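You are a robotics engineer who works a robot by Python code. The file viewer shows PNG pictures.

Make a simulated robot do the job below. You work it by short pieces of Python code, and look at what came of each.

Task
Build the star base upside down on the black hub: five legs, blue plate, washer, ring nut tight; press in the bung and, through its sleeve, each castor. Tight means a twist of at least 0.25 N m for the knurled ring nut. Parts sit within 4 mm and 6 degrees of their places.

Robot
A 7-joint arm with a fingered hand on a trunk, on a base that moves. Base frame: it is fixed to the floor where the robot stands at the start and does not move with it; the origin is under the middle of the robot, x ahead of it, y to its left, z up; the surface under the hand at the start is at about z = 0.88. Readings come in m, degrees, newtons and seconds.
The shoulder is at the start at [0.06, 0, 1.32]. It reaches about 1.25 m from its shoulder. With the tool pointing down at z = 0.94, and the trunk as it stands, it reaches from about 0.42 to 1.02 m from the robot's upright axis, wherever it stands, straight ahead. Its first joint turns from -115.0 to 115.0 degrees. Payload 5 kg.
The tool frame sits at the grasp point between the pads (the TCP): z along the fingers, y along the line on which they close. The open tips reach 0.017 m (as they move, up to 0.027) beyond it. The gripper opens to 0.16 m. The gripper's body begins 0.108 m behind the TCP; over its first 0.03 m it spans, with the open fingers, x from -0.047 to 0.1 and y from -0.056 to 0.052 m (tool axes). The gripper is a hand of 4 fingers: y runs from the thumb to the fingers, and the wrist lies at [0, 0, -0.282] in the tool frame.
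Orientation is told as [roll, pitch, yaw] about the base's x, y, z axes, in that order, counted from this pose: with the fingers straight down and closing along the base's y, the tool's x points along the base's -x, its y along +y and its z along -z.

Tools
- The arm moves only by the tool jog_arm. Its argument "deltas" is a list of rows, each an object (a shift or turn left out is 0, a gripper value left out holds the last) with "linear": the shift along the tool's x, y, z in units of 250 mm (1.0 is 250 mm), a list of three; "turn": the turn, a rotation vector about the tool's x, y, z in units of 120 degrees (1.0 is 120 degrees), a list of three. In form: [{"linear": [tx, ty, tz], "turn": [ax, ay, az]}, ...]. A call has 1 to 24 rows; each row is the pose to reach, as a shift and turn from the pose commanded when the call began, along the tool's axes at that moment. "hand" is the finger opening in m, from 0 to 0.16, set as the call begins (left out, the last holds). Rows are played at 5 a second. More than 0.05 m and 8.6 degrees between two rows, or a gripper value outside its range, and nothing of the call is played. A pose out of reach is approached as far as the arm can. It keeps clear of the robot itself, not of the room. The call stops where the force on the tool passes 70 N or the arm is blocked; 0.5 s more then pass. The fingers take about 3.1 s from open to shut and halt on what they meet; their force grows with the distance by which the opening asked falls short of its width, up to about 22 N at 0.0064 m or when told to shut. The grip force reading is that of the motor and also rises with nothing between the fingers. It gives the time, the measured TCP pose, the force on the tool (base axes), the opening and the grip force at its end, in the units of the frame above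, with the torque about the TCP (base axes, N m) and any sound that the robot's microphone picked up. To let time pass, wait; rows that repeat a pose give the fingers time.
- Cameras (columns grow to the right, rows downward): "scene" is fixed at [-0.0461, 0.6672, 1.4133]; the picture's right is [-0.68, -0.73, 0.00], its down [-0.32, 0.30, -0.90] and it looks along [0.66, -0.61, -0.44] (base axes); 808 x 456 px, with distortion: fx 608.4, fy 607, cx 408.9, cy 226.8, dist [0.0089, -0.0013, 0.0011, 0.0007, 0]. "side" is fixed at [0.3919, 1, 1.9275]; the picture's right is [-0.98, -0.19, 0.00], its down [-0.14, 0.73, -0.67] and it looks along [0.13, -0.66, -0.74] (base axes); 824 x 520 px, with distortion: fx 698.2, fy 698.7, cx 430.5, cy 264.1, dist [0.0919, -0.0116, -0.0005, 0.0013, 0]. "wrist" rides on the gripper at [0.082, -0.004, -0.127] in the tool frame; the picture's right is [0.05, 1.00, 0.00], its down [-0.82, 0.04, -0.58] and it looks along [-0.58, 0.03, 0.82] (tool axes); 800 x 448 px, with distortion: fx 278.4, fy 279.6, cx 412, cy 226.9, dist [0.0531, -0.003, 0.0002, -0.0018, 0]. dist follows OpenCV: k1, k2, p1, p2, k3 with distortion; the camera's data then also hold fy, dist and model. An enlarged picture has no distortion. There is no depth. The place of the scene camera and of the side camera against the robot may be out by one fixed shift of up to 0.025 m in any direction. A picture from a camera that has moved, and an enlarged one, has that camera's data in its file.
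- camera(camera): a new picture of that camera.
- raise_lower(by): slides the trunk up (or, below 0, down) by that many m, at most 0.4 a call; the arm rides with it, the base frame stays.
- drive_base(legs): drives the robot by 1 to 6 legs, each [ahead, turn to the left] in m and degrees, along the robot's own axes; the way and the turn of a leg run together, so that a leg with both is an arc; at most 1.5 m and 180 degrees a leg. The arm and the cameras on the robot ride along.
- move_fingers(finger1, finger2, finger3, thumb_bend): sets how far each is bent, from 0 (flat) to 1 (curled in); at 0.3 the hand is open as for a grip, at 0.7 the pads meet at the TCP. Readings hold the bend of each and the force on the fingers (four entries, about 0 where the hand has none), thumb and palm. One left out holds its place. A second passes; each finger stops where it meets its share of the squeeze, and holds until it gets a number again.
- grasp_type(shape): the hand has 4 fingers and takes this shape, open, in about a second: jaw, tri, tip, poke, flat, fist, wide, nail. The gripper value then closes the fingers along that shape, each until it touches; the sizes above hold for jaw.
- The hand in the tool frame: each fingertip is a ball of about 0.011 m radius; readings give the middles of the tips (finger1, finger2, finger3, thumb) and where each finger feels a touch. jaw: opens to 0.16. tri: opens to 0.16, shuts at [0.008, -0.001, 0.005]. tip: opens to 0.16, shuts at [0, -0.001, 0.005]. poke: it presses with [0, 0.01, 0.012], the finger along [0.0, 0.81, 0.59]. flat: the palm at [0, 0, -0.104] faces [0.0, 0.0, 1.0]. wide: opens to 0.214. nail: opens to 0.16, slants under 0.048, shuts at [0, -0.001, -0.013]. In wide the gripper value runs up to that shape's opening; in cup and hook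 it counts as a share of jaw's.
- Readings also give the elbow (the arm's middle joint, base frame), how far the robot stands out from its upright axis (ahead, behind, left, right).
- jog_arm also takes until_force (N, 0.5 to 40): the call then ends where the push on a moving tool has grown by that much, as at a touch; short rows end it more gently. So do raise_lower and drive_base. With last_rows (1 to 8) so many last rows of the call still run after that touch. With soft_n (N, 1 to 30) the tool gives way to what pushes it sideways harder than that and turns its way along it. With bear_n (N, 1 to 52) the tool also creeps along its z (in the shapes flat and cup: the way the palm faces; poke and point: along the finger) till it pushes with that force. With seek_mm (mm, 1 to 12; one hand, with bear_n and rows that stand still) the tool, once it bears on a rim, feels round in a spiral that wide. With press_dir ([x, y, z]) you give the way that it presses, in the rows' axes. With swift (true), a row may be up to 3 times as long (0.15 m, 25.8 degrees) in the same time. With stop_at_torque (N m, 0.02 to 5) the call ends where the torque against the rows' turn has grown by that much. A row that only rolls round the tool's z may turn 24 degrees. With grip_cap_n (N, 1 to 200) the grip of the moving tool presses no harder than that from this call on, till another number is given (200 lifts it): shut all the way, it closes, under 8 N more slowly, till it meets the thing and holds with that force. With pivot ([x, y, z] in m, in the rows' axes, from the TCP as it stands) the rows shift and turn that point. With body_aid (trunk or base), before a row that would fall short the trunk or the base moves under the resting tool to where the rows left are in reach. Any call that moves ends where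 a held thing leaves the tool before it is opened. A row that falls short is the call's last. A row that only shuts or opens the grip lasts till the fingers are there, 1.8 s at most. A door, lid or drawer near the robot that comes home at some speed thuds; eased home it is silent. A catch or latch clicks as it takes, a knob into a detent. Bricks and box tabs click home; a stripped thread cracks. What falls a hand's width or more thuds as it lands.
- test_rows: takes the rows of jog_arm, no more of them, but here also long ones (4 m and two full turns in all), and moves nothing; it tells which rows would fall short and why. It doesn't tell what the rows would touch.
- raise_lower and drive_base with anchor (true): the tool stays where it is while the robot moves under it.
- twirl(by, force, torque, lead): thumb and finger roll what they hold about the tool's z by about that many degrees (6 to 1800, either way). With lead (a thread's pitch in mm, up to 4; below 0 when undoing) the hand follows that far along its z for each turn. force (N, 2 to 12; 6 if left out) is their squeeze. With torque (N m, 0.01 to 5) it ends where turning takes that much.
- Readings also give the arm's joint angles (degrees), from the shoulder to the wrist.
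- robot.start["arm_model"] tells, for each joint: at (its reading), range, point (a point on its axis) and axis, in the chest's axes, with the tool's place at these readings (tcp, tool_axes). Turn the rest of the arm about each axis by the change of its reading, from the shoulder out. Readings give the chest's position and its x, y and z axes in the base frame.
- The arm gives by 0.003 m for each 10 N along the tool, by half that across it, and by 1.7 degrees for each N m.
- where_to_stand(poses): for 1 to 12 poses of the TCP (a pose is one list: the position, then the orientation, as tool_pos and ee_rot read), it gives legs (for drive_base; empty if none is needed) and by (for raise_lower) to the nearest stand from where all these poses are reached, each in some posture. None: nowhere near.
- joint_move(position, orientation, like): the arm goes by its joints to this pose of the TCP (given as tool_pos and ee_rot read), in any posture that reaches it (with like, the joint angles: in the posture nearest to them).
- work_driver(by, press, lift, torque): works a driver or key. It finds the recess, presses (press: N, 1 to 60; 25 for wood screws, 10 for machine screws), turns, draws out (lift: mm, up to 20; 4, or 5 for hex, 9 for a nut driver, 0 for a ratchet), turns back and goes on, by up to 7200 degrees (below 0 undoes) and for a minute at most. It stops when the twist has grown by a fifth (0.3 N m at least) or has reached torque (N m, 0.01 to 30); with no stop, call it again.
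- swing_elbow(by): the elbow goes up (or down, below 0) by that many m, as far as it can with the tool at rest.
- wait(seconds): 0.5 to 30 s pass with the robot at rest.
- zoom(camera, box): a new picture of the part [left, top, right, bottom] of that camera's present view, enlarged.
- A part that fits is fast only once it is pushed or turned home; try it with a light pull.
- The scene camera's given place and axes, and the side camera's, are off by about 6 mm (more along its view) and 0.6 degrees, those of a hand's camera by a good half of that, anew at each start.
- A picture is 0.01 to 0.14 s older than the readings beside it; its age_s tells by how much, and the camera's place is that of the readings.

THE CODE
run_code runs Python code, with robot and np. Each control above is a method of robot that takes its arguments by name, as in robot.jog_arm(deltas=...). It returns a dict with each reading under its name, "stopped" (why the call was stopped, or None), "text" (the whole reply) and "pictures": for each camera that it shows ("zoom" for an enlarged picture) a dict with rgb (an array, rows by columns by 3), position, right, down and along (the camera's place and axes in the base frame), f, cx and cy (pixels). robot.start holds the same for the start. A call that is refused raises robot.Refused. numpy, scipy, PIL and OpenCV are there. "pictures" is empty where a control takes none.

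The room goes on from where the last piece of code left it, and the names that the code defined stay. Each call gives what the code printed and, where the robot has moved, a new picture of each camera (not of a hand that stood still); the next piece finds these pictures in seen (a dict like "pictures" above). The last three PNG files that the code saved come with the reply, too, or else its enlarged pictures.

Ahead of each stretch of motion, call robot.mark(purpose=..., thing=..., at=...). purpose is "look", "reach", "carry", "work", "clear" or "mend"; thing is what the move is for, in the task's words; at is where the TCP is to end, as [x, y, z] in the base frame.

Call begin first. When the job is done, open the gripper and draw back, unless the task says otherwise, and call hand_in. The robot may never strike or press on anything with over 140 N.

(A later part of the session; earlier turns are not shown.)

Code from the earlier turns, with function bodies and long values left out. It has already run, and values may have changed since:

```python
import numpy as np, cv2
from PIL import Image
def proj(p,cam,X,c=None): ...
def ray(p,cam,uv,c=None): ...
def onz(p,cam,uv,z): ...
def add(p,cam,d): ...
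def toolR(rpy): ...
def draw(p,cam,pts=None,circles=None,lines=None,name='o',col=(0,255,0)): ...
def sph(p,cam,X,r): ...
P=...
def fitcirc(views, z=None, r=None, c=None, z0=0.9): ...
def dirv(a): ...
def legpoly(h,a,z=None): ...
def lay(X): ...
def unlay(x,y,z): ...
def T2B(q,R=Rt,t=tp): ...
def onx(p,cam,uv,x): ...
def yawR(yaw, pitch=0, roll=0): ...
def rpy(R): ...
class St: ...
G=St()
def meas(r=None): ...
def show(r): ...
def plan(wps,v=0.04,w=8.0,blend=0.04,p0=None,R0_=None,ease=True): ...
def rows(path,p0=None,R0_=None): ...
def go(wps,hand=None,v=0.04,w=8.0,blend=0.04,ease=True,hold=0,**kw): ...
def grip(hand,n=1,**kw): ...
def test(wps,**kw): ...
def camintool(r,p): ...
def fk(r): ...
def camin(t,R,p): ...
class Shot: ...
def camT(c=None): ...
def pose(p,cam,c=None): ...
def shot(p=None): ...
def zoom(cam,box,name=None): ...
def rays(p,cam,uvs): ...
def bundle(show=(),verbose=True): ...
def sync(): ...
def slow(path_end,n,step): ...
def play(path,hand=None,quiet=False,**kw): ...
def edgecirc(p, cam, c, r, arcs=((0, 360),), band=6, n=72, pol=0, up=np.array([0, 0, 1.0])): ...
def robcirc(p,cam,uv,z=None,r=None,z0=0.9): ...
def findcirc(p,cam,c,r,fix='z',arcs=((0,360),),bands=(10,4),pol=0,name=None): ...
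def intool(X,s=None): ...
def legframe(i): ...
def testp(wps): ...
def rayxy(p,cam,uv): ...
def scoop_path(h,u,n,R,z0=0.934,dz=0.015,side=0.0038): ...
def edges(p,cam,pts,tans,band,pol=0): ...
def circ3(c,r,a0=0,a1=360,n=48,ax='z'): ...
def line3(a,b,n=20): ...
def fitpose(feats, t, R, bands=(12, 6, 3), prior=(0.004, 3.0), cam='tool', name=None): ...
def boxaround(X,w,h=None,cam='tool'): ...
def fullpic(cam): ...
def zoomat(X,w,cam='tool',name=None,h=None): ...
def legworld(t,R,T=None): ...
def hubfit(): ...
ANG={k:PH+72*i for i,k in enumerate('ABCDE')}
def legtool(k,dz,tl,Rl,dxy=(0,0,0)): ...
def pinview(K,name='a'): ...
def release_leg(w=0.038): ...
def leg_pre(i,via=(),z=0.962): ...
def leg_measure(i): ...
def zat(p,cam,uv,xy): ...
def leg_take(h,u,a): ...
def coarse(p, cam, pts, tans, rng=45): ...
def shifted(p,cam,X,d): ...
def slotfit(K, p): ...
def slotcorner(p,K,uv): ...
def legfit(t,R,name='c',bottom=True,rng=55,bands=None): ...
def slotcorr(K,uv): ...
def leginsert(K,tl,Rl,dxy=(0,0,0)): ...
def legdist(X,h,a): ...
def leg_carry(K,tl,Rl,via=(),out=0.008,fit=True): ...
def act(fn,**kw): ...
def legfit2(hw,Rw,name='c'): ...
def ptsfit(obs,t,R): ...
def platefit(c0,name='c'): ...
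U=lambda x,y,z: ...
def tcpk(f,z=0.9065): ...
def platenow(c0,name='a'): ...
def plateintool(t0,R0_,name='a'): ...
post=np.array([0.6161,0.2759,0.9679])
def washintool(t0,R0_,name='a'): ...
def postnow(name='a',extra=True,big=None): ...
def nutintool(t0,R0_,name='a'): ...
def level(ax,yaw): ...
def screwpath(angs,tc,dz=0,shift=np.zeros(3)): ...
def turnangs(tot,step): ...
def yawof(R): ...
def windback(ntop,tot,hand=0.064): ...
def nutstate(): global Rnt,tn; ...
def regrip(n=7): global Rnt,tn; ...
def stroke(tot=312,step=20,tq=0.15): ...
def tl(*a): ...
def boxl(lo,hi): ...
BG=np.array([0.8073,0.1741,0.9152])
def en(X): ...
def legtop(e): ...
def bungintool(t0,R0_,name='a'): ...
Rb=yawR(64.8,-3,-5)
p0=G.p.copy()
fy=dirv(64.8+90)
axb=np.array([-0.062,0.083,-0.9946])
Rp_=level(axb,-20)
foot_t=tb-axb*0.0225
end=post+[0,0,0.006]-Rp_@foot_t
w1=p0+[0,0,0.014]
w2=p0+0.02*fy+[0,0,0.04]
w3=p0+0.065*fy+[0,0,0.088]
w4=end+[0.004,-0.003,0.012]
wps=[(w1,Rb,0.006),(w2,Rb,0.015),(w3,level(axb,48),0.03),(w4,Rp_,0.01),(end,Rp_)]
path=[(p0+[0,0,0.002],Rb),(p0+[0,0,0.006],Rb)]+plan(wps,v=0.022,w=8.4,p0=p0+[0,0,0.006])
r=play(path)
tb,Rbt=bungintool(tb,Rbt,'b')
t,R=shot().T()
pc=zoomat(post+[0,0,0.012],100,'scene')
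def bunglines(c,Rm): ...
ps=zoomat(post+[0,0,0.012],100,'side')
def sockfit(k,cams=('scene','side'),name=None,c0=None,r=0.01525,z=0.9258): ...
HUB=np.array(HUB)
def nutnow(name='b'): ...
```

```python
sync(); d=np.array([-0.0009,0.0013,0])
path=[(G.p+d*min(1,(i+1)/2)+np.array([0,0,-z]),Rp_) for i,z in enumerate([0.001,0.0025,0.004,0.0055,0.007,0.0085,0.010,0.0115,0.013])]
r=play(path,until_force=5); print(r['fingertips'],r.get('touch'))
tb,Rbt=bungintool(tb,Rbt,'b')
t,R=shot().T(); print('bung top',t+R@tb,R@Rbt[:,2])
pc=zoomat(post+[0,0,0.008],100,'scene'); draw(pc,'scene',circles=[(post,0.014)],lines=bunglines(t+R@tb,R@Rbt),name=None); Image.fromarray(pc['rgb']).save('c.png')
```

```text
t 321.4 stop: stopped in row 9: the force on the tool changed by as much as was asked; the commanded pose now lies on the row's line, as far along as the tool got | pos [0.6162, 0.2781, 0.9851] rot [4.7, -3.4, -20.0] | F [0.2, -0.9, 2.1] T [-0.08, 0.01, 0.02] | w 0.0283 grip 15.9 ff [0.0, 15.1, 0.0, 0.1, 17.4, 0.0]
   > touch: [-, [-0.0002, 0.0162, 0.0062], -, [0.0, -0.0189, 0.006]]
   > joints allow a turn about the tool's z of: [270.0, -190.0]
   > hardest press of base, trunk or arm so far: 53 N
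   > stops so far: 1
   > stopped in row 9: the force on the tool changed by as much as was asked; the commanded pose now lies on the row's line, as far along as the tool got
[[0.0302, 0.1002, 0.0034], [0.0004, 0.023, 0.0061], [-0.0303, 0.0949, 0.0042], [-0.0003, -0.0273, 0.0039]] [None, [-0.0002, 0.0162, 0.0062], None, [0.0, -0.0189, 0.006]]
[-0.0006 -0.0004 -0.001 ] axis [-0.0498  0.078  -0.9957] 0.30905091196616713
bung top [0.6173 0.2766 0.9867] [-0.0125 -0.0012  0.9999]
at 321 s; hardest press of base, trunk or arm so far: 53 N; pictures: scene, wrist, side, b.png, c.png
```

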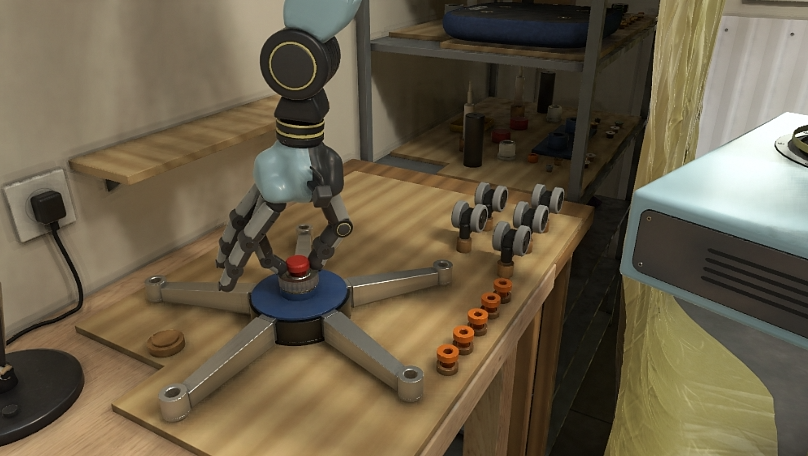

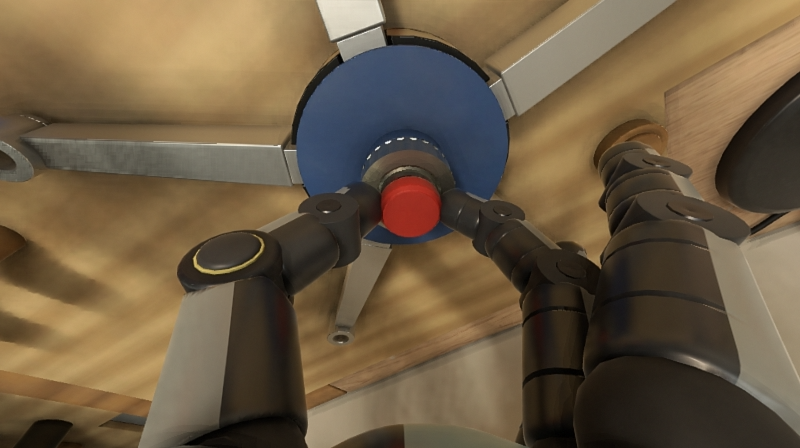

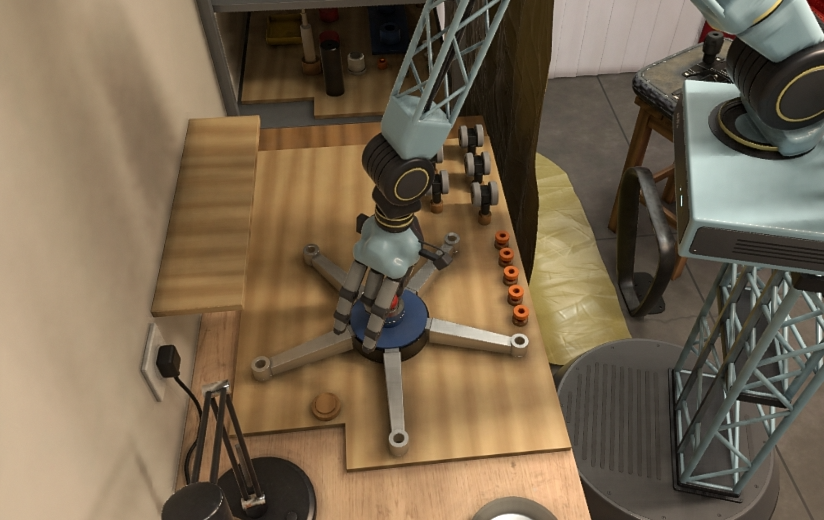

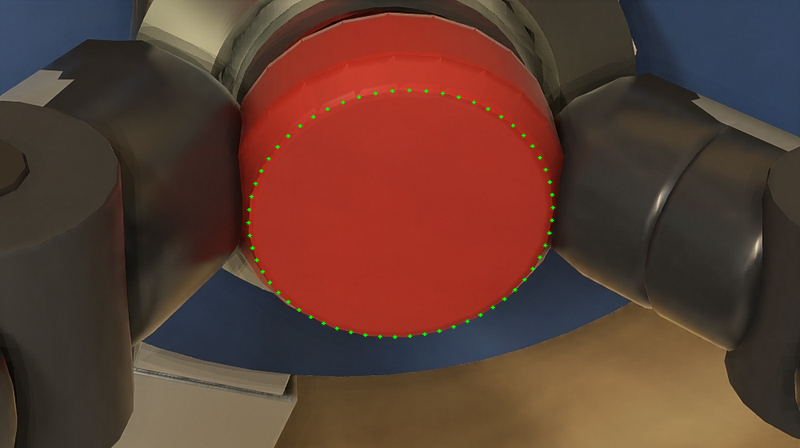

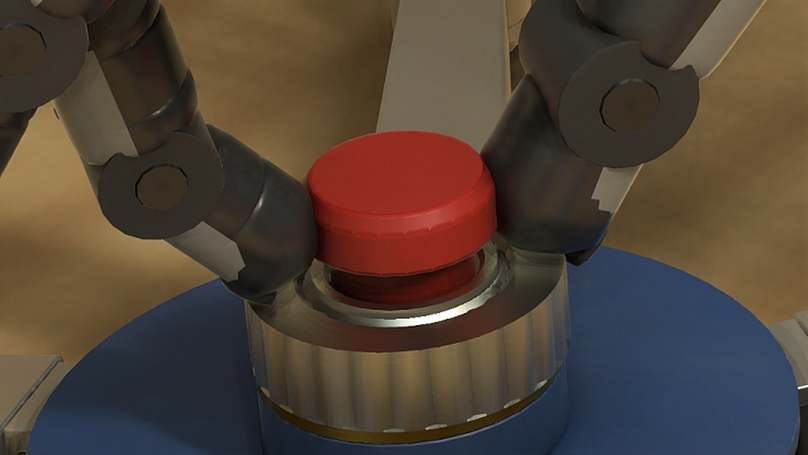

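```python
robot.mark(purpose='work',thing='bung',at=[0.616,0.277,0.996])
sync(); G.R=Rp_; p0=G.p.copy(); Rq=yawR(-25,0,0)
top=np.array([0.6168,0.2768,1.008])
path=[(p0,Rp_),(p0+[0,0,0.001],Rp_)]+plan([(top,Rq)],v=0.007,p0=p0+[0,0,0.001])
r=play(path,hand=0.040); print(r['fingertips'])
def bungworld(c0,name='c'):
    pc=zoomat(c0,100,'scene'); X,T=circ3([0,0,0],0.0150,n=60)
    sh=coarse(pc,'scene',X+c0,T,rng=45); c1=zat(pc,'scene',proj(pc,'scene',c0)[0]+sh,post)
    c,R,rms=fitpose([(pc,(X,T),'scene'),(pc,circ3([0,0,-0.0104],0.0169,a0=70,a1=200,n=24),'scene')],np.r_[post[:2],c1[2]],np.eye(3),bands=(6,3),prior=[0.0003,0.0003,0.003,2,2,2],name=name); print('bung top',c,R[:,2],rms); return c
cbt=bungworld(np.r_[post[:2],0.984])
```

```text
t 324.3 stop: None | pos [0.6146, 0.2779, 1.0049] rot [0.2, -0.3, -24.8] | F [-0.3, 0.4, -0.2] T [-0.01, 0.03, -0.06] | w 0.0413 grip 0.1 ff [0.1, 0.1, 0.1, 0.1, 0.0, 0.0]
   > joints allow a turn about the tool's z of: [260.0, -190.0]
   > hardest press of base, trunk or arm so far: 53 N
   > stops so far: 1
[[0.0304, 0.1224, -0.0126], [0.0002, 0.0303, 0.0066], [-0.029, 0.1241, -0.0154], [0.0008, -0.0328, 0.0042]]
bung top [0.6161 0.2769 0.9812] [-0.0069  0.0105  0.9999] 0.5176272356371647
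at 324 s; hardest press of base, trunk or arm so far: 53 N; pictures: scene, wrist, side, c.png
```

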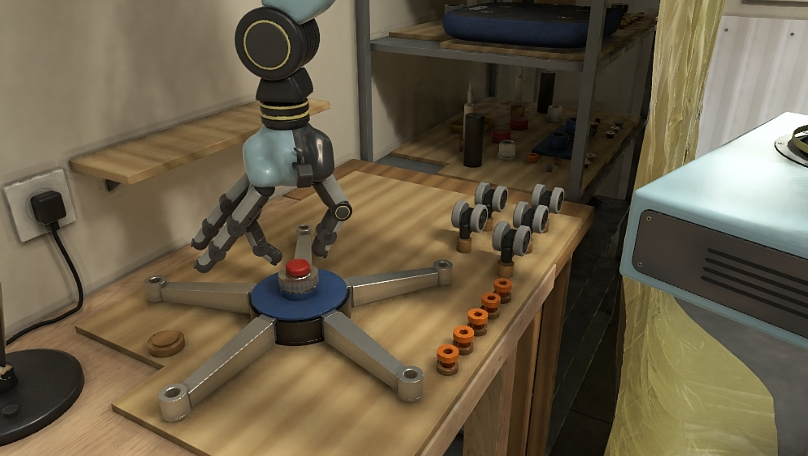

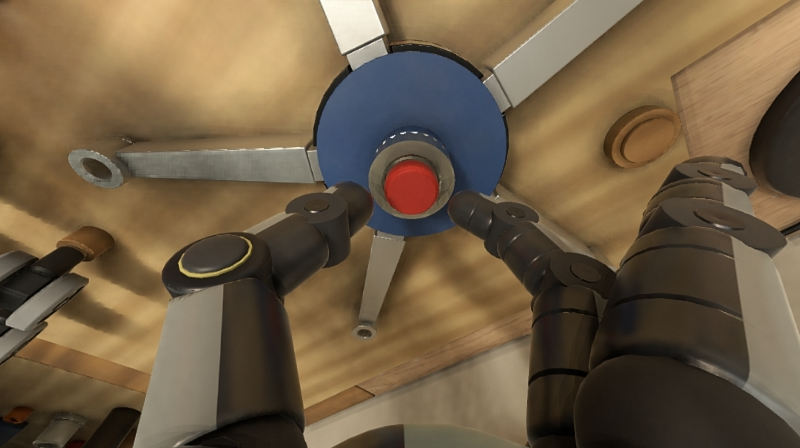

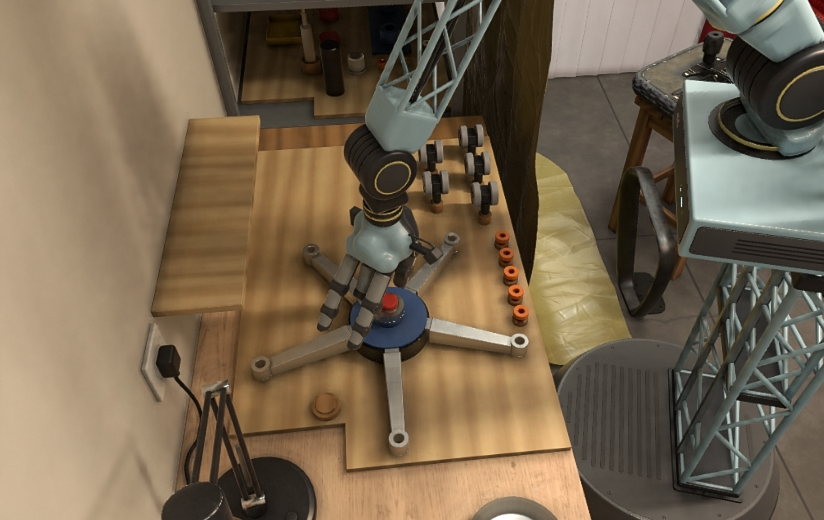

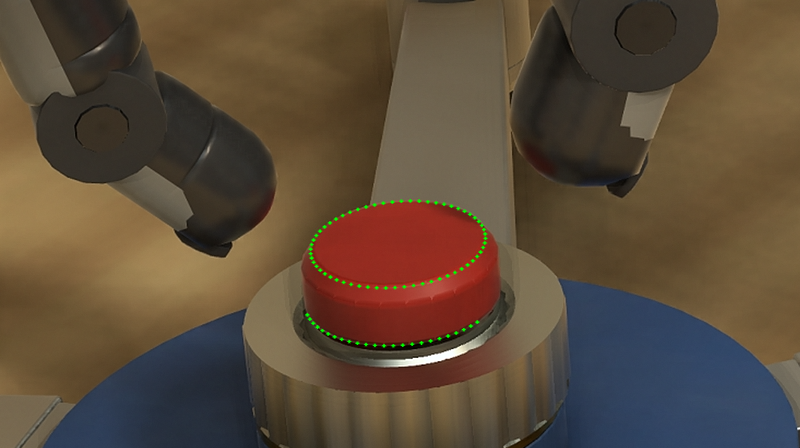

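```python
sync(); G.R=Rq
c=np.r_[post[:2]+0.001*dirv(65)[:2],G.p[2]]
r=play([(c,Rq),(c+[0,0,-0.001],Rq),(c+[0,0,-0.002],Rq),(c+[0,0,-0.003],Rq)],hand=0.002); print(r['fingertips'])
path=[(G.p+[0,0,-0.0015*(i+1)],Rq) for i in range(16)]
r=play(path,until_force=25); print(r['fingertips'],r.get('touch')); print(r['text'][-500:])
cbt=bungworld(np.r_[post[:2],0.979])
```

```text
t 325.6 stop: None | pos [0.6174, 0.2773, 1.0026] rot [0.2, -0.3, -24.8] | F [0.4, -0.1, -0.3] T [-0.02, -0.05, 0.01] | w 0.0166 grip 0.1 ff [0.0, 0.1, 0.0, 0.0, 0.0, 0.0]
   > joints allow a turn about the tool's z of: [260.0, -190.0]
   > hardest press of base, trunk or arm so far: 53 N
   > stops so far: 1
[[0.03, 0.1206, -0.0109], [-0.0003, 0.016, 0.0057], [-0.029, 0.1241, -0.0154], [0.0004, -0.0218, 0.0042]]
t 328.8 stop: stopped in row 12: the force on the tool changed by as much as was asked; the commanded pose now lies on the row's line, as far along as the tool got | pos [0.6172, 0.2763, 0.9975] rot [-0.1, -0.3, -24.7] | F [-0.5, 0.4, 5.1] T [-0.03, 0.06, 0.01] | w 0.0 grip 16.1 ff [0.1, 0.0, 0.1, 0.1, 0.1, 0.0]
   > joints allow a turn about the tool's z of: [260.0, -190.0]
   > heard: snap
   > hardest press of base, trunk or arm so far: 53 N
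   > stops so far: 1
   > stopped in row 12: the force on the tool changed by as much as was asked; the commanded pose now lies on the row's line, as far along as the tool got
[[0.0302, 0.102, 0.0025], [0.0001, 0.0057, 0.0065], [-0.0308, 0.0955, 0.0047], [0.0006, -0.0102, 0.0028]] None
ool's z of: [260.0, -190.0]
trunk travel left (down, up): [-0.676, 0.314]
robot x, y, heading: [0.0037, -0.0003, 0.1]
stands out: [0.7, 0.31, 0.401, 0.35]
chest position: [0.0005, 0.0001, 1.3208]
chest axes: [[1.0, 0.0002, 0.0], [-0.0002, 1.0, -0.0001], [0.0, 0.0001, 1.0]]
heard: snap
hardest press of base, trunk or arm so far: 53 N
stops so far: 1
stopped in row 12: the force on the tool changed by as much as was asked; the commanded pose now lies on the row's line, as far along as the tool got
bung top [0.6161 0.2766 0.9804] [0.0026 0.0103 0.9999] 0.595397133280181
at 329 s; hardest press of base, trunk or arm so far: 53 N; pictures: scene, wrist, side, c.png
```

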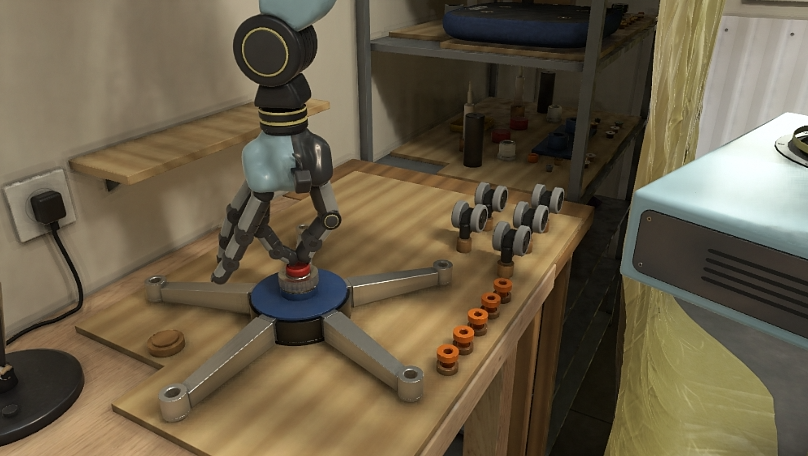

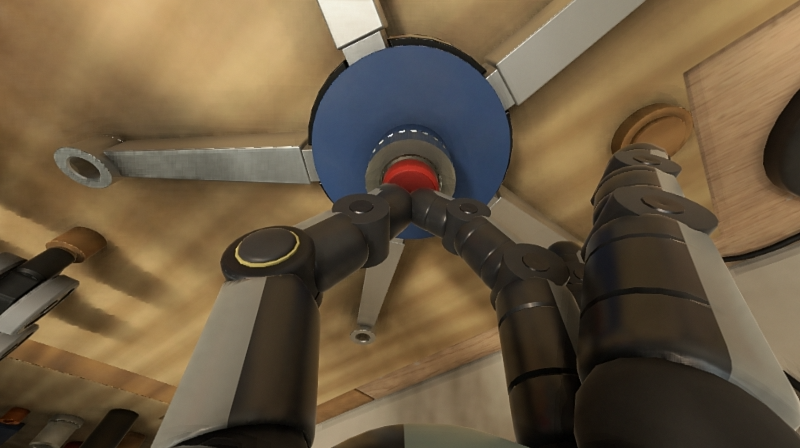

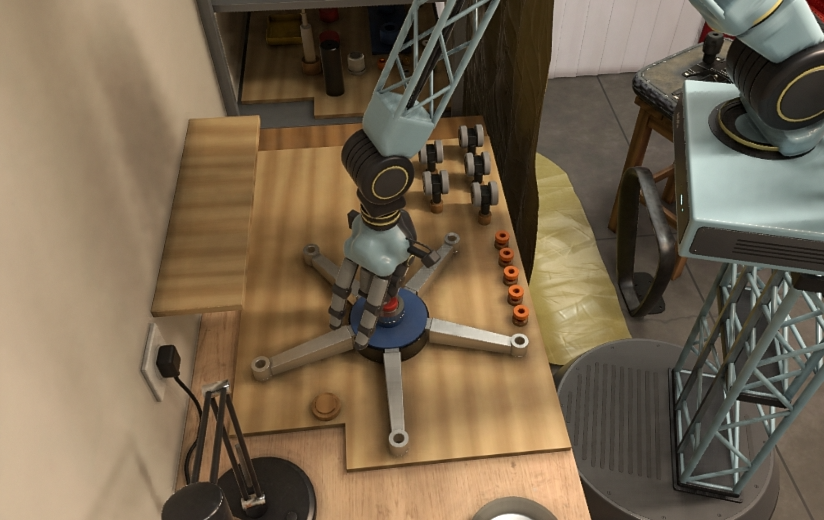

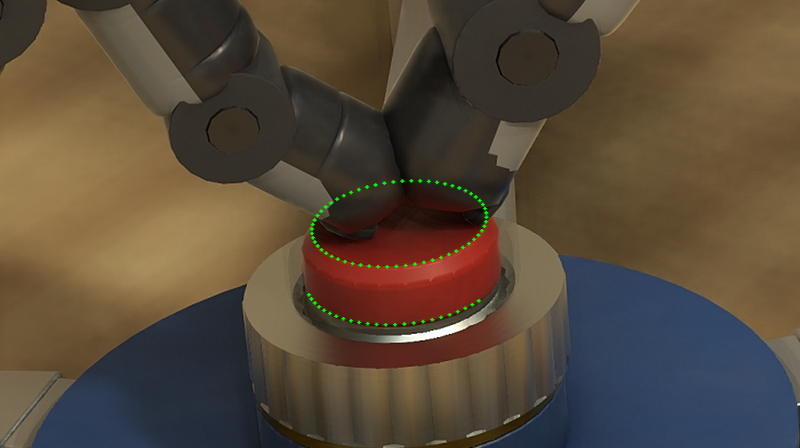

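```python
sync(); G.R=Rq; p0=G.p.copy(); Rq2=yawR(-25,0,-4.5)
g=np.r_[post[:2]+[0.0005,0.0015],0.9858]
path=[(p0+[0,0,0.003],Rq),(p0+[0,0,0.005],yawR(-25,0,-1.5)),(p0+[0,0,0.005],yawR(-25,0,-3)),(p0+[0,0,0.004],Rq2),(np.r_[g[:2],p0[2]+0.001],Rq2)]+plan([(g,Rq2)],v=0.004,p0=np.r_[g[:2],p0[2]+0.001],R0_=Rq2)
r=play(path,hand=0.043,until_force=3); print(r['fingertips'],r.get('touch'))
r=grip(0.0,n=4,grip_cap_n=14); print(r['fingertips'],r.get('touch'))
z0=r['tool_pos'][2]; sync(); G.R=Rq2
r=play([(G.p+[0,0,z],Rq2) for z in (0.001,0.002,0.003,0.003,0.003)]); print(r['fingertips'],r.get('touch'),r['tool_pos'][2]-z0)
cbt=bungworld(np.r_[post[:2],0.980])
```

```text
t 331.2 stop: None | pos [0.6159, 0.2781, 0.9842] rot [4.6, -0.1, -24.7] | F [0.8, -0.4, 0.2] T [-0.01, -0.01, -0.01] | w 0.0429 grip 0.0 ff [0.0, 0.0, 0.1, 0.1, 0.3, 0.1]
   > touch: [-, -, -, [-0.0006, -0.0294, 0.0163]]
   > joints allow a turn about the tool's z of: [270.0, -190.0]
   > hardest press of base, trunk or arm so far: 53 N
   > stops so far: 1
[[0.0301, 0.125, -0.0149], [-0.0002, 0.0324, 0.0057], [-0.0297, 0.1242, -0.0151], [0.0001, -0.0343, 0.004]] [None, None, None, [-0.0006, -0.0294, 0.0163]]
t 333.2 stop: None | pos [0.6153, 0.2776, 0.9854] rot [4.5, -0.1, -24.7] | F [-0.1, -1.9, 1.6] T [-0.05, 0.02, -0.01] | w 0.0279 grip 4.7 ff [0.1, 3.9, 0.1, 0.0, 7.8, 0.0]
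   > mean force: [-0.75, -1.42, 1.68]
   > touch: [-, [-0.0019, 0.0154, 0.0097], -, [0.0012, -0.019, 0.0091]]
   > joints allow a turn about the tool's z of: [270.0, -190.0]
   > hardest press of base, trunk or arm so far: 53 N
   > stops so far: 1
[[0.0296, 0.1111, -0.0036], [0.0003, 0.0242, 0.0061], [-0.0297, 0.1134, -0.0047], [0.0003, -0.0269, 0.0039]] [None, [-0.0019, 0.0154, 0.0097], None, [0.0012, -0.019, 0.0091]]
t 334.5 stop: None | pos [0.6161, 0.2777, 0.9878] rot [4.5, -0.1, -24.7] | F [-0.8, -3.7, -1.4] T [-0.04, 0.0, 0.0] | w 0.0281 grip 5.3 ff [0.0, 1.9, 0.0, 0.1, 4.6, 0.0]
   > mean force: [-1.25, -2.94, -1.53]
   > touch: [-, [-0.0016, 0.0135, 0.0096], -, [0.0015, -0.0178, 0.0092]]
   > joints allow a turn about the tool's z of: [270.0, -190.0]
   > hardest press of base, trunk or arm so far: 53 N
   > stops so far: 1
[[0.0289, 0.1137, -0.0071], [0.0005, 0.0224, 0.0054], [-0.0297, 0.1134, -0.0047], [0.0003, -0.0269, 0.0039]] [None, [-0.0016, 0.0135, 0.0096], None, [0.0015, -0.0178, 0.0092]] 0.0023999999999999577
bung top [0.6162 0.2767 0.98  ] [-0.0072 -0.0002  1.    ] 0.6085520359050105
at 335 s; hardest press of base, trunk or arm so far: 53 N; pictures: scene, wrist, side, c.png
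```

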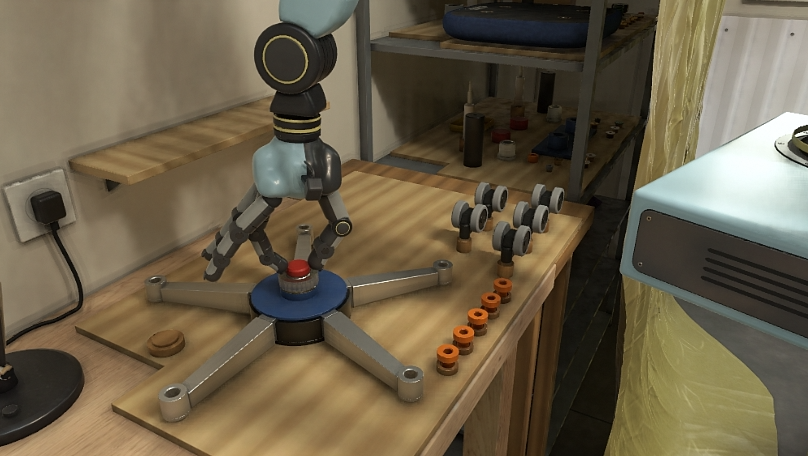

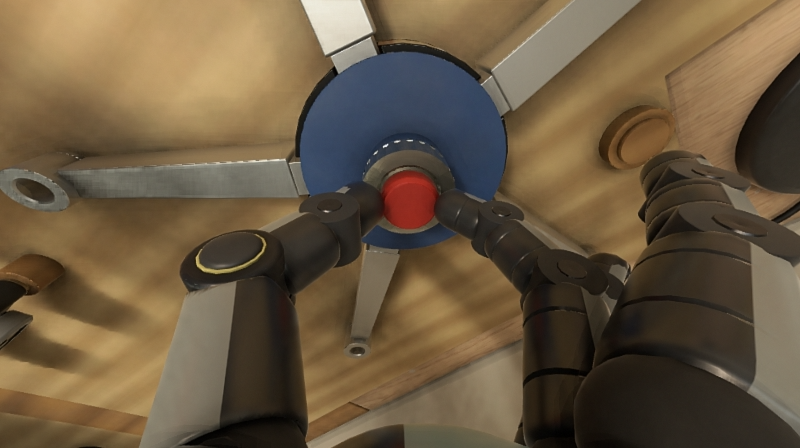

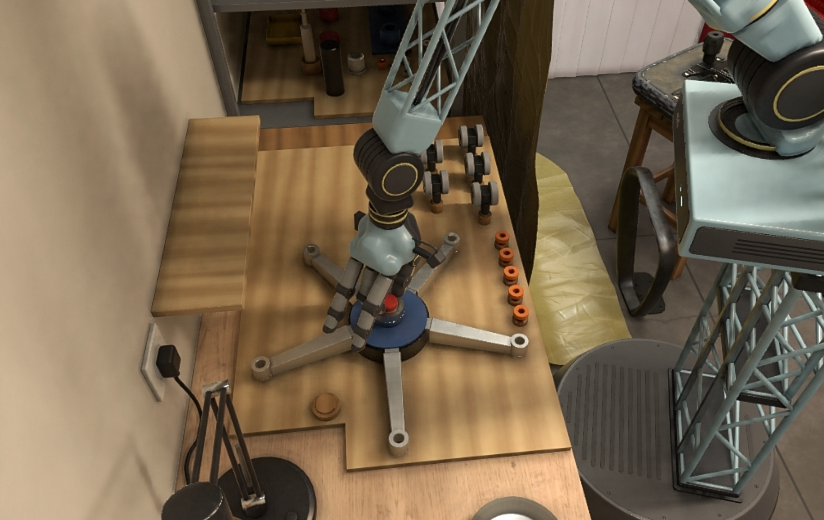

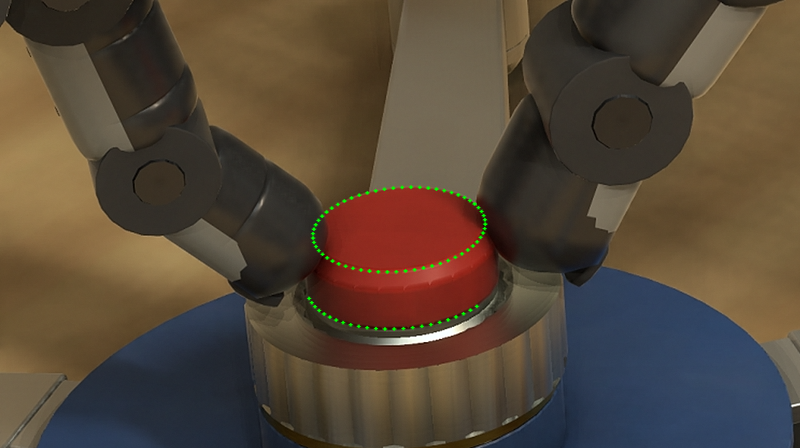

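```python
pa=zoomat(P['v1']+[0.007,-0.02,-0.012],120,'scene','a'); pb=zoomat(P['v3'],150,'side','b'); pc=zoom('scene',[440,170,580,290],'c')
```

```text
at 335 s; hardest press of base, trunk or arm so far: 53 N; pictures: a.png, b.png, c.png
```

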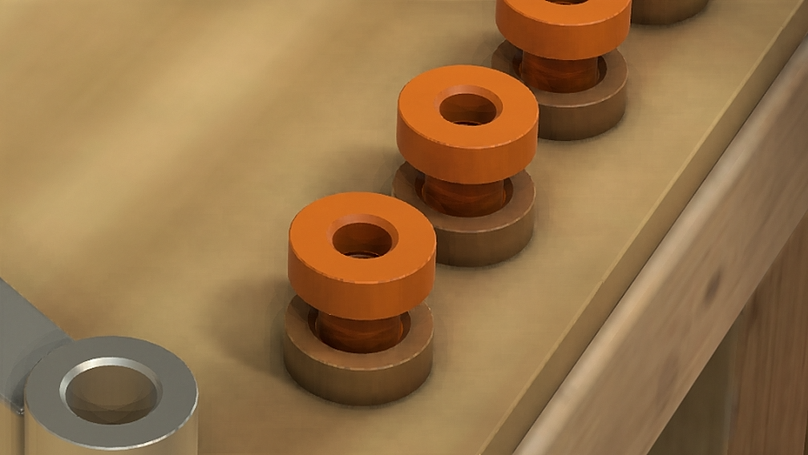

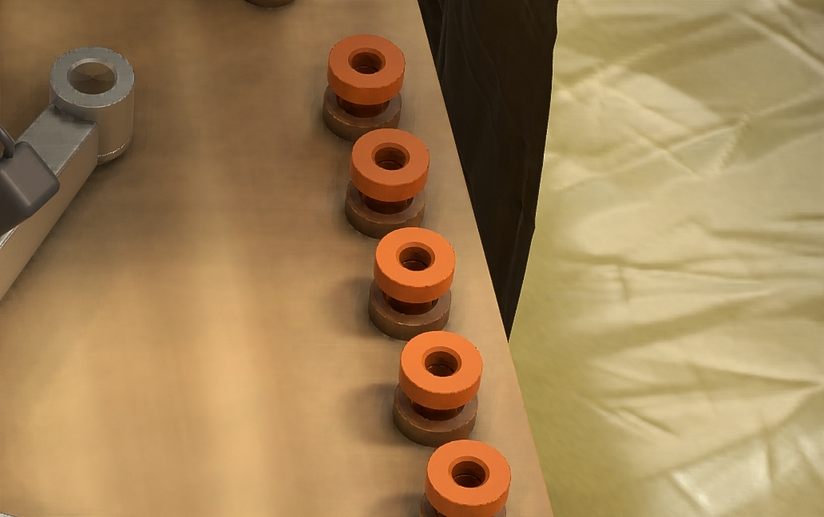

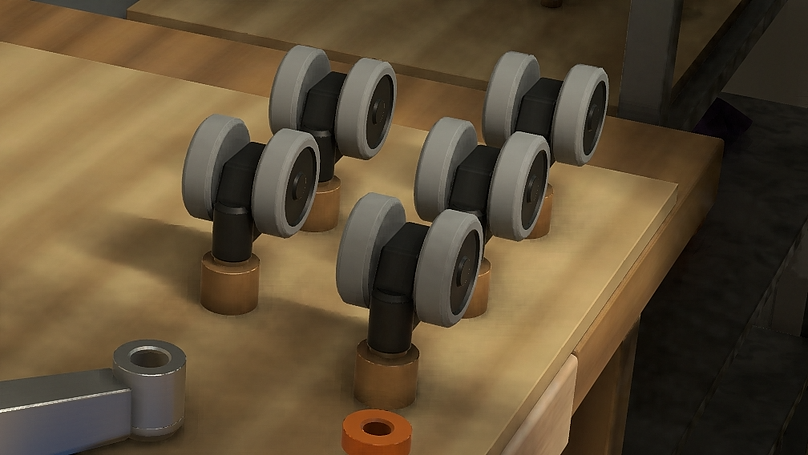

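```python
def ringfit(c0,rs,cams=('scene','side'),name=None,w={'scene':100,'side':100,'wrist':140},rng=25,pz=0.001):
    F=[]; est=[]; C=[circ3([0,0,z],r_,n=n) for r_,z,n in rs]; X=np.concatenate([c[0] for c in C]); T=np.concatenate([c[1] for c in C])
    for cam in cams:
        p=zoomat(c0,w[cam],cam); sh=coarse(p,cam,X+c0,T,rng=rng); est.append(onz(p,cam,proj(p,cam,c0)[0]+sh,c0[2])); F+=[(p,c,cam) for c in C]
    c,R,rms=fitpose(F,np.mean(est,0),np.eye(3),bands=(5,3),prior=[0.003,0.003,pz,0.3,0.3,0.3],name=name)
    return c,rms
print(fitcirc([(pa,'scene',[(289,235),(310,205),(360,192),(410,205),(436,240),(415,271),(365,283),(315,270)])],z=0.921))
c1=fitcirc([(pa,'scene',[(289,235),(310,205),(360,192),(410,205),(436,240),(415,271),(365,283),(315,270)])],z=0.921)[0]
print('chamfer',fitcirc([(pa,'scene',[(326,234),(340,219),(362,214),(385,220),(398,237),(385,253),(362,258),(338,251)])],z=0.921))
print('lower',fitcirc([(pa,'scene',[(290,277),(315,307),(365,320),(412,308),(434,282)])],c=c1))
print('holder top',fitcirc([(pa,'scene',[(286,325),(310,357),(360,370),(410,357),(433,328)])],c=c1))
print('holder foot',fitcirc([(pa,'scene',[(286,362),(310,392),(360,405),(410,392),(432,365)])],c=c1))
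SLV=[(0.0143,0,48),(0.0070,0,32)]
for i in range(1,6):
    c,rms=ringfit(P['v%d'%i],SLV,name='a' if i==1 else None); print(i,c,lay(c),rms); P['v%d'%i]=c
```

```text
(array([0.3891, 0.2065, 0.921 ]), 0.01381, 0.07)
chamfer (array([0.3894, 0.2063, 0.921 ]), 0.00669, 0.09)
lower (array([0.3891, 0.2065, 0.8624]), 0.05698, 4.5)
holder top (array([0.3891, 0.2065, 0.9008]), 0.01408, 0.16)
holder foot (array([0.3891, 0.2065, 0.8926]), 0.01415, 0.11)
1 [0.3891 0.2066 0.9214] [0.4331 0.0808 0.9214] 0.7152212869184852
2 [0.4036 0.1608 0.9212] [0.4332 0.0328 0.9212] 0.6972754260217153
3 [0.4181 0.1151 0.9213] [ 0.4334 -0.0152  0.9213] 0.7197514429459682
4 [0.4325 0.0694 0.9214] [ 0.4335 -0.0631  0.9214] 0.6818370909361913
5 [0.4471 0.0235 0.9213] [ 0.4336 -0.1113  0.9213] 0.610196394665611
at 335 s; hardest press of base, trunk or arm so far: 53 N; pictures: a.png
```

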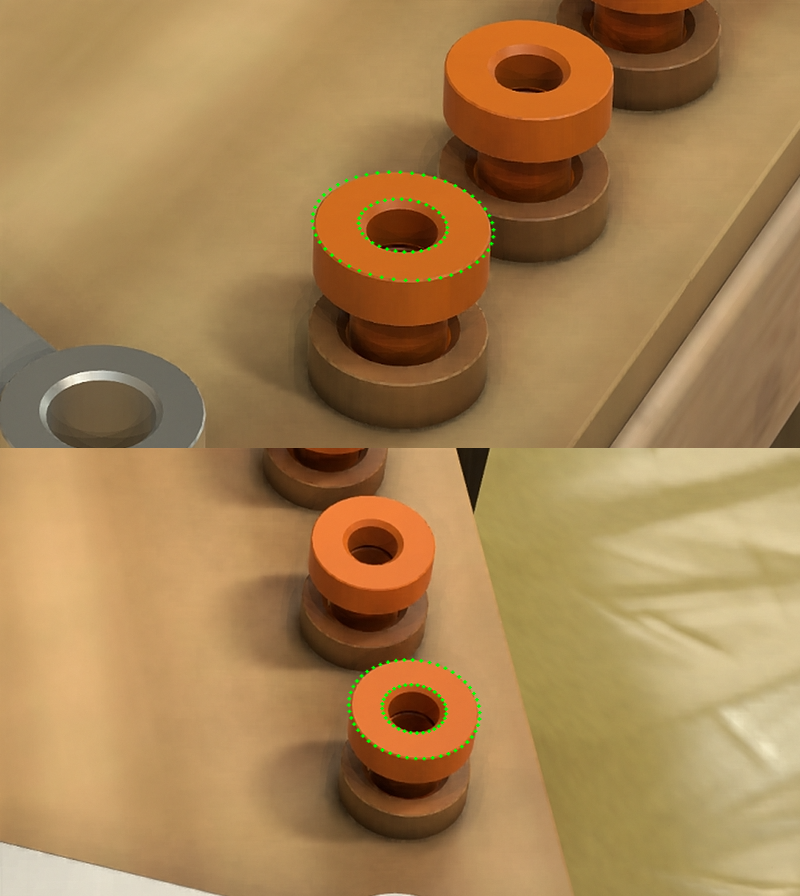

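```python
SLV=[(0.01385,0,48),(0.0067,0,32)]
TS=np.array([0,-0.001,0.005]); ZP=0.9165
def fyaw(f): return f-72.6
def sleeveintool(t0,R0_,name='a',rng=35,pr=(0.003,1.5)):
    pw=zoomat(t0,130,'tool'); cam=camT()[1]; a=np.degrees(np.arctan2(*((cam-t0)@R0_)[[1,0]]))
    C=[circ3([0,0,0],0.01375,n=48),circ3([0,0,0],0.0067,n=32),circ3([0,0,-0.0084],0.0139,a0=a-45,a1=a+45,n=14)]
    X=np.concatenate([c[0] for c in C[:2]]); T=np.concatenate([c[1] for c in C[:2]])
    sh=coarse(pw,'tool',X@R0_.T+t0,T@R0_.T,rng=rng); o,d=ray(pw,'tool',proj(pw,'tool',t0)[0]+sh); n=R0_[:,2]; t0=o+d*((t0-o)@n)/(d@n)
    t,R,rms=fitpose([(pw,c) for c in C],t0.copy(),R0_.copy(),bands=(6,4,3),prior=pr,cam='tool',name=name); print('sleeve in tool',t,'axis',R[:,2],'rms %.2f'%rms); return t,R
def pinchpose(v,R): return np.r_[v[:2],ZP]-R@TS
V=P['v1']; Rs=yawR(fyaw(-15),0,-3); gs=pinchpose(V,Rs)
robot.mark(purpose='clear',thing='bung',at=[0.616,0.277,1.005])
sync(); G.R=Rq2; p0=G.p.copy()
r=play([(p0,Rq2),(p0+[0,0,0.002],Rq2)],hand=0.040)
robot.mark(purpose='reach',thing='sleeve',at=gs.tolist())
wps=[(p0+[-0.003,0,0.028],Rq2,0.012),(gs+[0.005,0.002,0.07],Rs,0.035),(gs+[0,0,0.02],Rs,0.005),(gs,Rs)]
path=plan(wps[:3],v=0.03,w=8.4); path=path[:-1]+plan([(gs,Rs)],v=0.007,p0=path[-2][0],R0_=Rs)
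r=play(path); print(r['fingertips'],r['elbow'])
ts,Rst=sleeveintool(intool(V),shot().T()[1].T)
t,R=shot().T(); print('sleeve',t+R@ts,R@Rst[:,2],'pinch point',t+R@TS)
```

```text
t 336.2 stop: None | pos [0.6168, 0.2783, 0.9902] rot [4.6, -0.1, -24.7] | F [-0.4, 0.4, -0.1] T [0.01, -0.02, 0.0] | w 0.0411 grip 0.0 ff [0.1, 0.0, 0.1, 0.1, 0.0, 0.1]
   > joints allow a turn about the tool's z of: [270.0, -190.0]
   > hardest press of base, trunk or arm so far: 53 N
   > stops so far: 1
t 340.2 stop: None | pos [0.3896, 0.2064, 0.9208] rot [3.0, 0.0, -87.2] | F [-0.2, -0.4, 1.0] T [-0.02, 0.02, 0.0] | w 0.0412 grip 0.1 ff [0.0, 0.0, 0.0, 0.0, 0.0, 0.1]
   > joints allow a turn about the tool's z of: [230.0, -290.0]
   > hardest press of base, trunk or arm so far: 53 N
   > stops so far: 1
[[0.0305, 0.1236, -0.015], [0.0007, 0.0313, 0.0049], [-0.0295, 0.1251, -0.0146], [-0.0003, -0.0326, 0.004]] [0.3647, 0.201, 1.6656]
sleeve in tool [ 0.0029 -0.0015 -0.0016] axis [-0.0317  0.0558 -0.9979] rms 0.70
sleeve [0.3883 0.2087 0.9227] [ 0.0049 -0.0299  0.9995] pinch point [0.3894 0.2058 0.9161]
at 340 s; hardest press of base, trunk or arm so far: 53 N; pictures: scene, wrist, side, a.png
```

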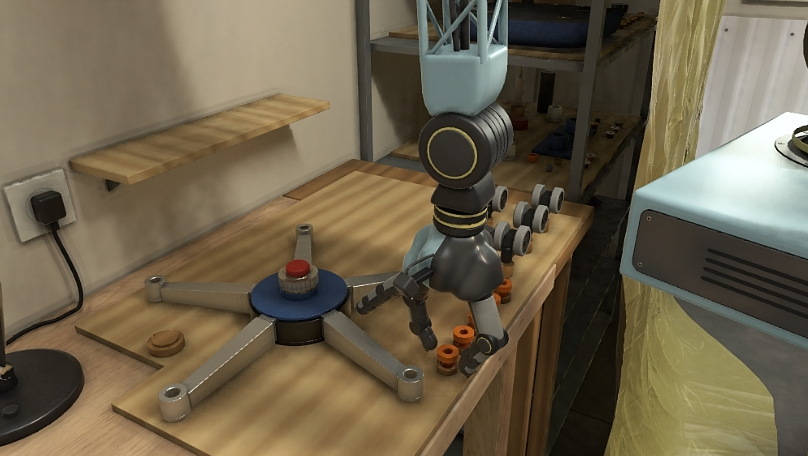

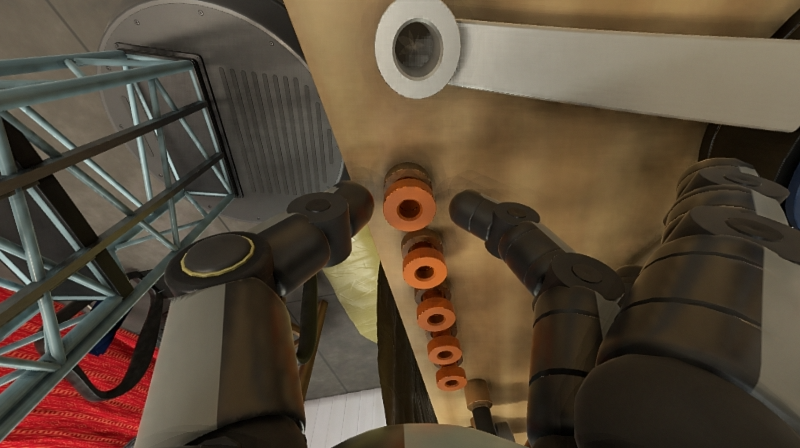

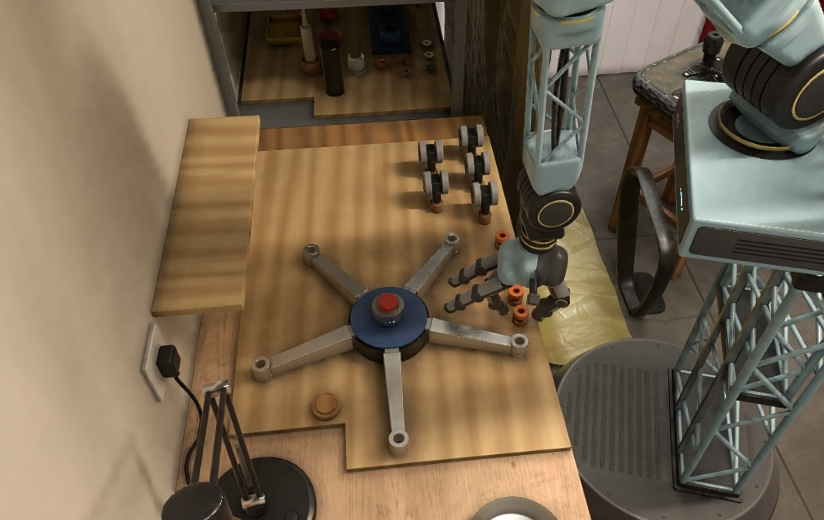

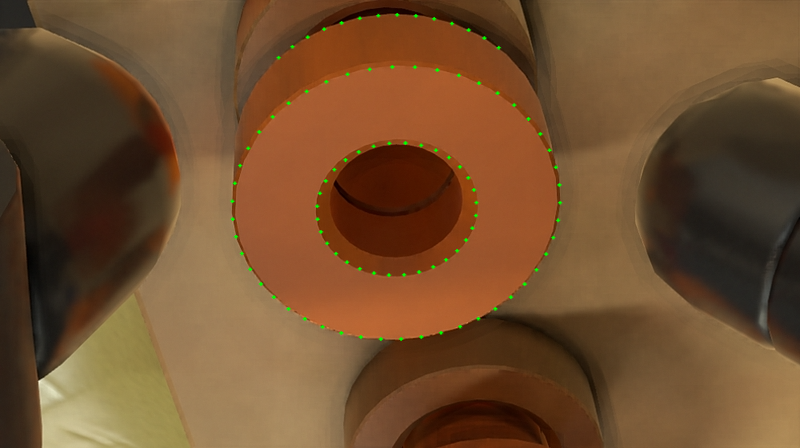

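```python
pw=zoomat(V,130,'wrist')
for r0 in (0.0135,0.0067):
    c,rr,uv=findcirc(pw,'wrist',onz(pw,'wrist',(397,205),0.9212),r0+0.0002,bands=(5,3)); print(c,rr)
for k in ('v2','v3'):
    p2=zoomat(P[k],130,'wrist'); c,rms=ringfit(P[k],SLV,cams=('wrist',),pz=0.0001); print(k,(c-P[k])*1000,rms)
c,rms=ringfit(P['sC'],[(0.0152,0,48),(0.0091,0,32)],cams=('wrist',),pz=0.0001,name='b'); print('sC',(c-P['sC'])*1000,rms)
t,R=shot().T()
pc=zoomat(V,110,'scene'); L=[]
for i,rr in ((1,0.0100),(3,0.0107)):
    x=t+R@np.array(G.r['fingertips'][i]); d=x-pose(pc,'scene')[1]; d/=np.linalg.norm(d); a=np.cross(d,[0,0,1]); a/=np.linalg.norm(a); b=np.cross(d,a)
    L.append([x+rr*(a*np.cos(q)+b*np.sin(q)) for q in np.linspace(0,2*np.pi,50)])
draw(pc,'scene',lines=L,circles=[(V,0.0137)],name='c');
```

```text
[0.3884 0.2078 0.9212] 0.013706019620124934
[0.3885 0.2079 0.9212] 0.0068675152719916395
v2 [-0.8345  1.409  -0.0419] 0.4544632132612084
v3 [-0.9364  1.5394 -0.0347] 0.5794832667685452
sC [-0.4363  1.2488 -0.0263] 0.9240222296891174
at 340 s; hardest press of base, trunk or arm so far: 53 N; pictures: b.png, c.png
```

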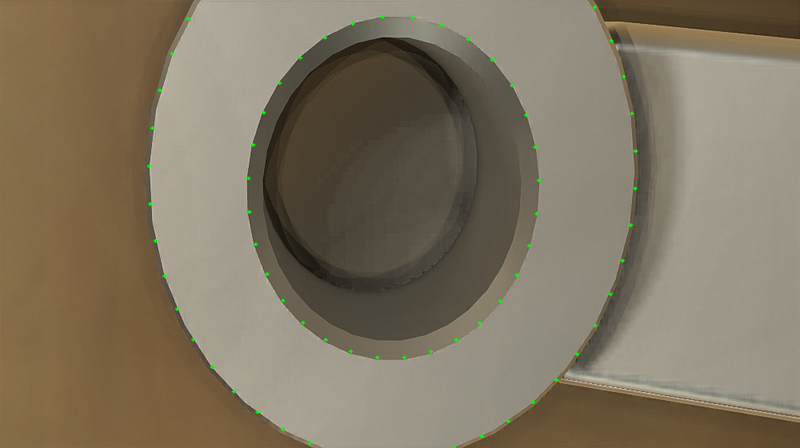

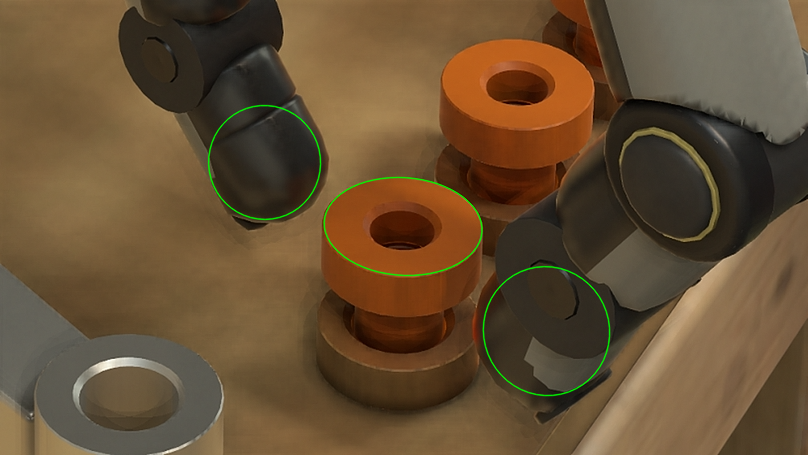

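```python
SLV=[(0.0137,0,48),(0.00685,0,32)]; SOK=[(0.0150,0,48),(0.0091,0,32)]
def sleeveintool(t0,R0_,name='a',rng=35,pr=(0.003,1.0)):
    pw=zoomat(t0,130,'tool'); cam=camT()[1]; a=np.degrees(np.arctan2(*((cam-t0)@R0_)[[1,0]]))
    C=[circ3([0,0,0],0.0137,n=48),circ3([0,0,0],0.00685,n=32),circ3([0,0,-0.0084],0.0140,a0=a-45,a1=a+45,n=14)]
    X=np.concatenate([c[0] for c in C[:2]]); T=np.concatenate([c[1] for c in C[:2]])
    sh=coarse(pw,'tool',X@R0_.T+t0,T@R0_.T,rng=rng); o,d=ray(pw,'tool',proj(pw,'tool',t0)[0]+sh); n=R0_[:,2]; t0=o+d*((t0-o)@n)/(d@n)
    t,R,rms=fitpose([(pw,c) for c in C],t0.copy(),R0_.copy(),bands=(5,3),prior=pr,cam='tool',name=name); print('sleeve in tool',t,'axis',R[:,2],'rms %.2f'%rms); return t,R
def pinch(V,Rs,n=7,cap=14):
    c,rms=ringfit(V,SLV,cams=('wrist',),pz=0.0002,rng=40); t,R=shot().T(); d=np.r_[c[:2],ZP]-(t+R@TS); print('correct',d*1000,rms)
    sync(); G.R=Rs
    r=play([(G.p+d*0.6,Rs)]+[(G.p+d,Rs)]*(n-1),hand=0.008,grip_cap_n=cap); print(r['fingertips'],r.get('touch'))
    t,R=shot().T(); return sleeveintool(intool(c),R.T)
ts,Rst=pinch(V,Rs)
t,R=shot().T(); print(t+R@ts,R@Rst[:,2])
pc=zoomat(V,110,'scene','c')
```

```text
correct [-0.8906  2.0843  0.3864] 0.32790118996394113
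t 342.1 stop: None | pos [0.3903, 0.2087, 0.9214] rot [3.0, 0.0, -87.2] | F [-0.2, -0.7, -1.0] T [-0.01, 0.01, 0.02] | w 0.0227 grip 14.0 ff [0.0, 12.1, 0.1, 0.0, 12.6, 0.0]
   > mean force: [-0.6, -0.05, 0.06]
   > touch: [-, [0.0012, 0.013, 0.0052], -, [-0.0018, -0.0118, 0.0055]]
   > joints allow a turn about the tool's z of: [230.0, -290.0]
   > hardest press of base, trunk or arm so far: 53 N
   > stops so far: 1
[[0.029, 0.1001, 0.0017], [-0.0001, 0.0209, 0.0045], [-0.03, 0.0996, 0.0024], [0.0002, -0.0233, 0.0041]] [None, [0.0012, 0.013, 0.0052], None, [-0.0018, -0.0118, 0.0055]]
sleeve in tool [ 0.0006  0.0005 -0.0017] axis [-0.005   0.0817 -0.9966] rms 0.32
[0.3904 0.2089 0.9232] [ 0.0288 -0.0027  0.9996]
at 342 s; hardest press of base, trunk or arm so far: 53 N; pictures: scene, wrist, side, a.png, c.png
```

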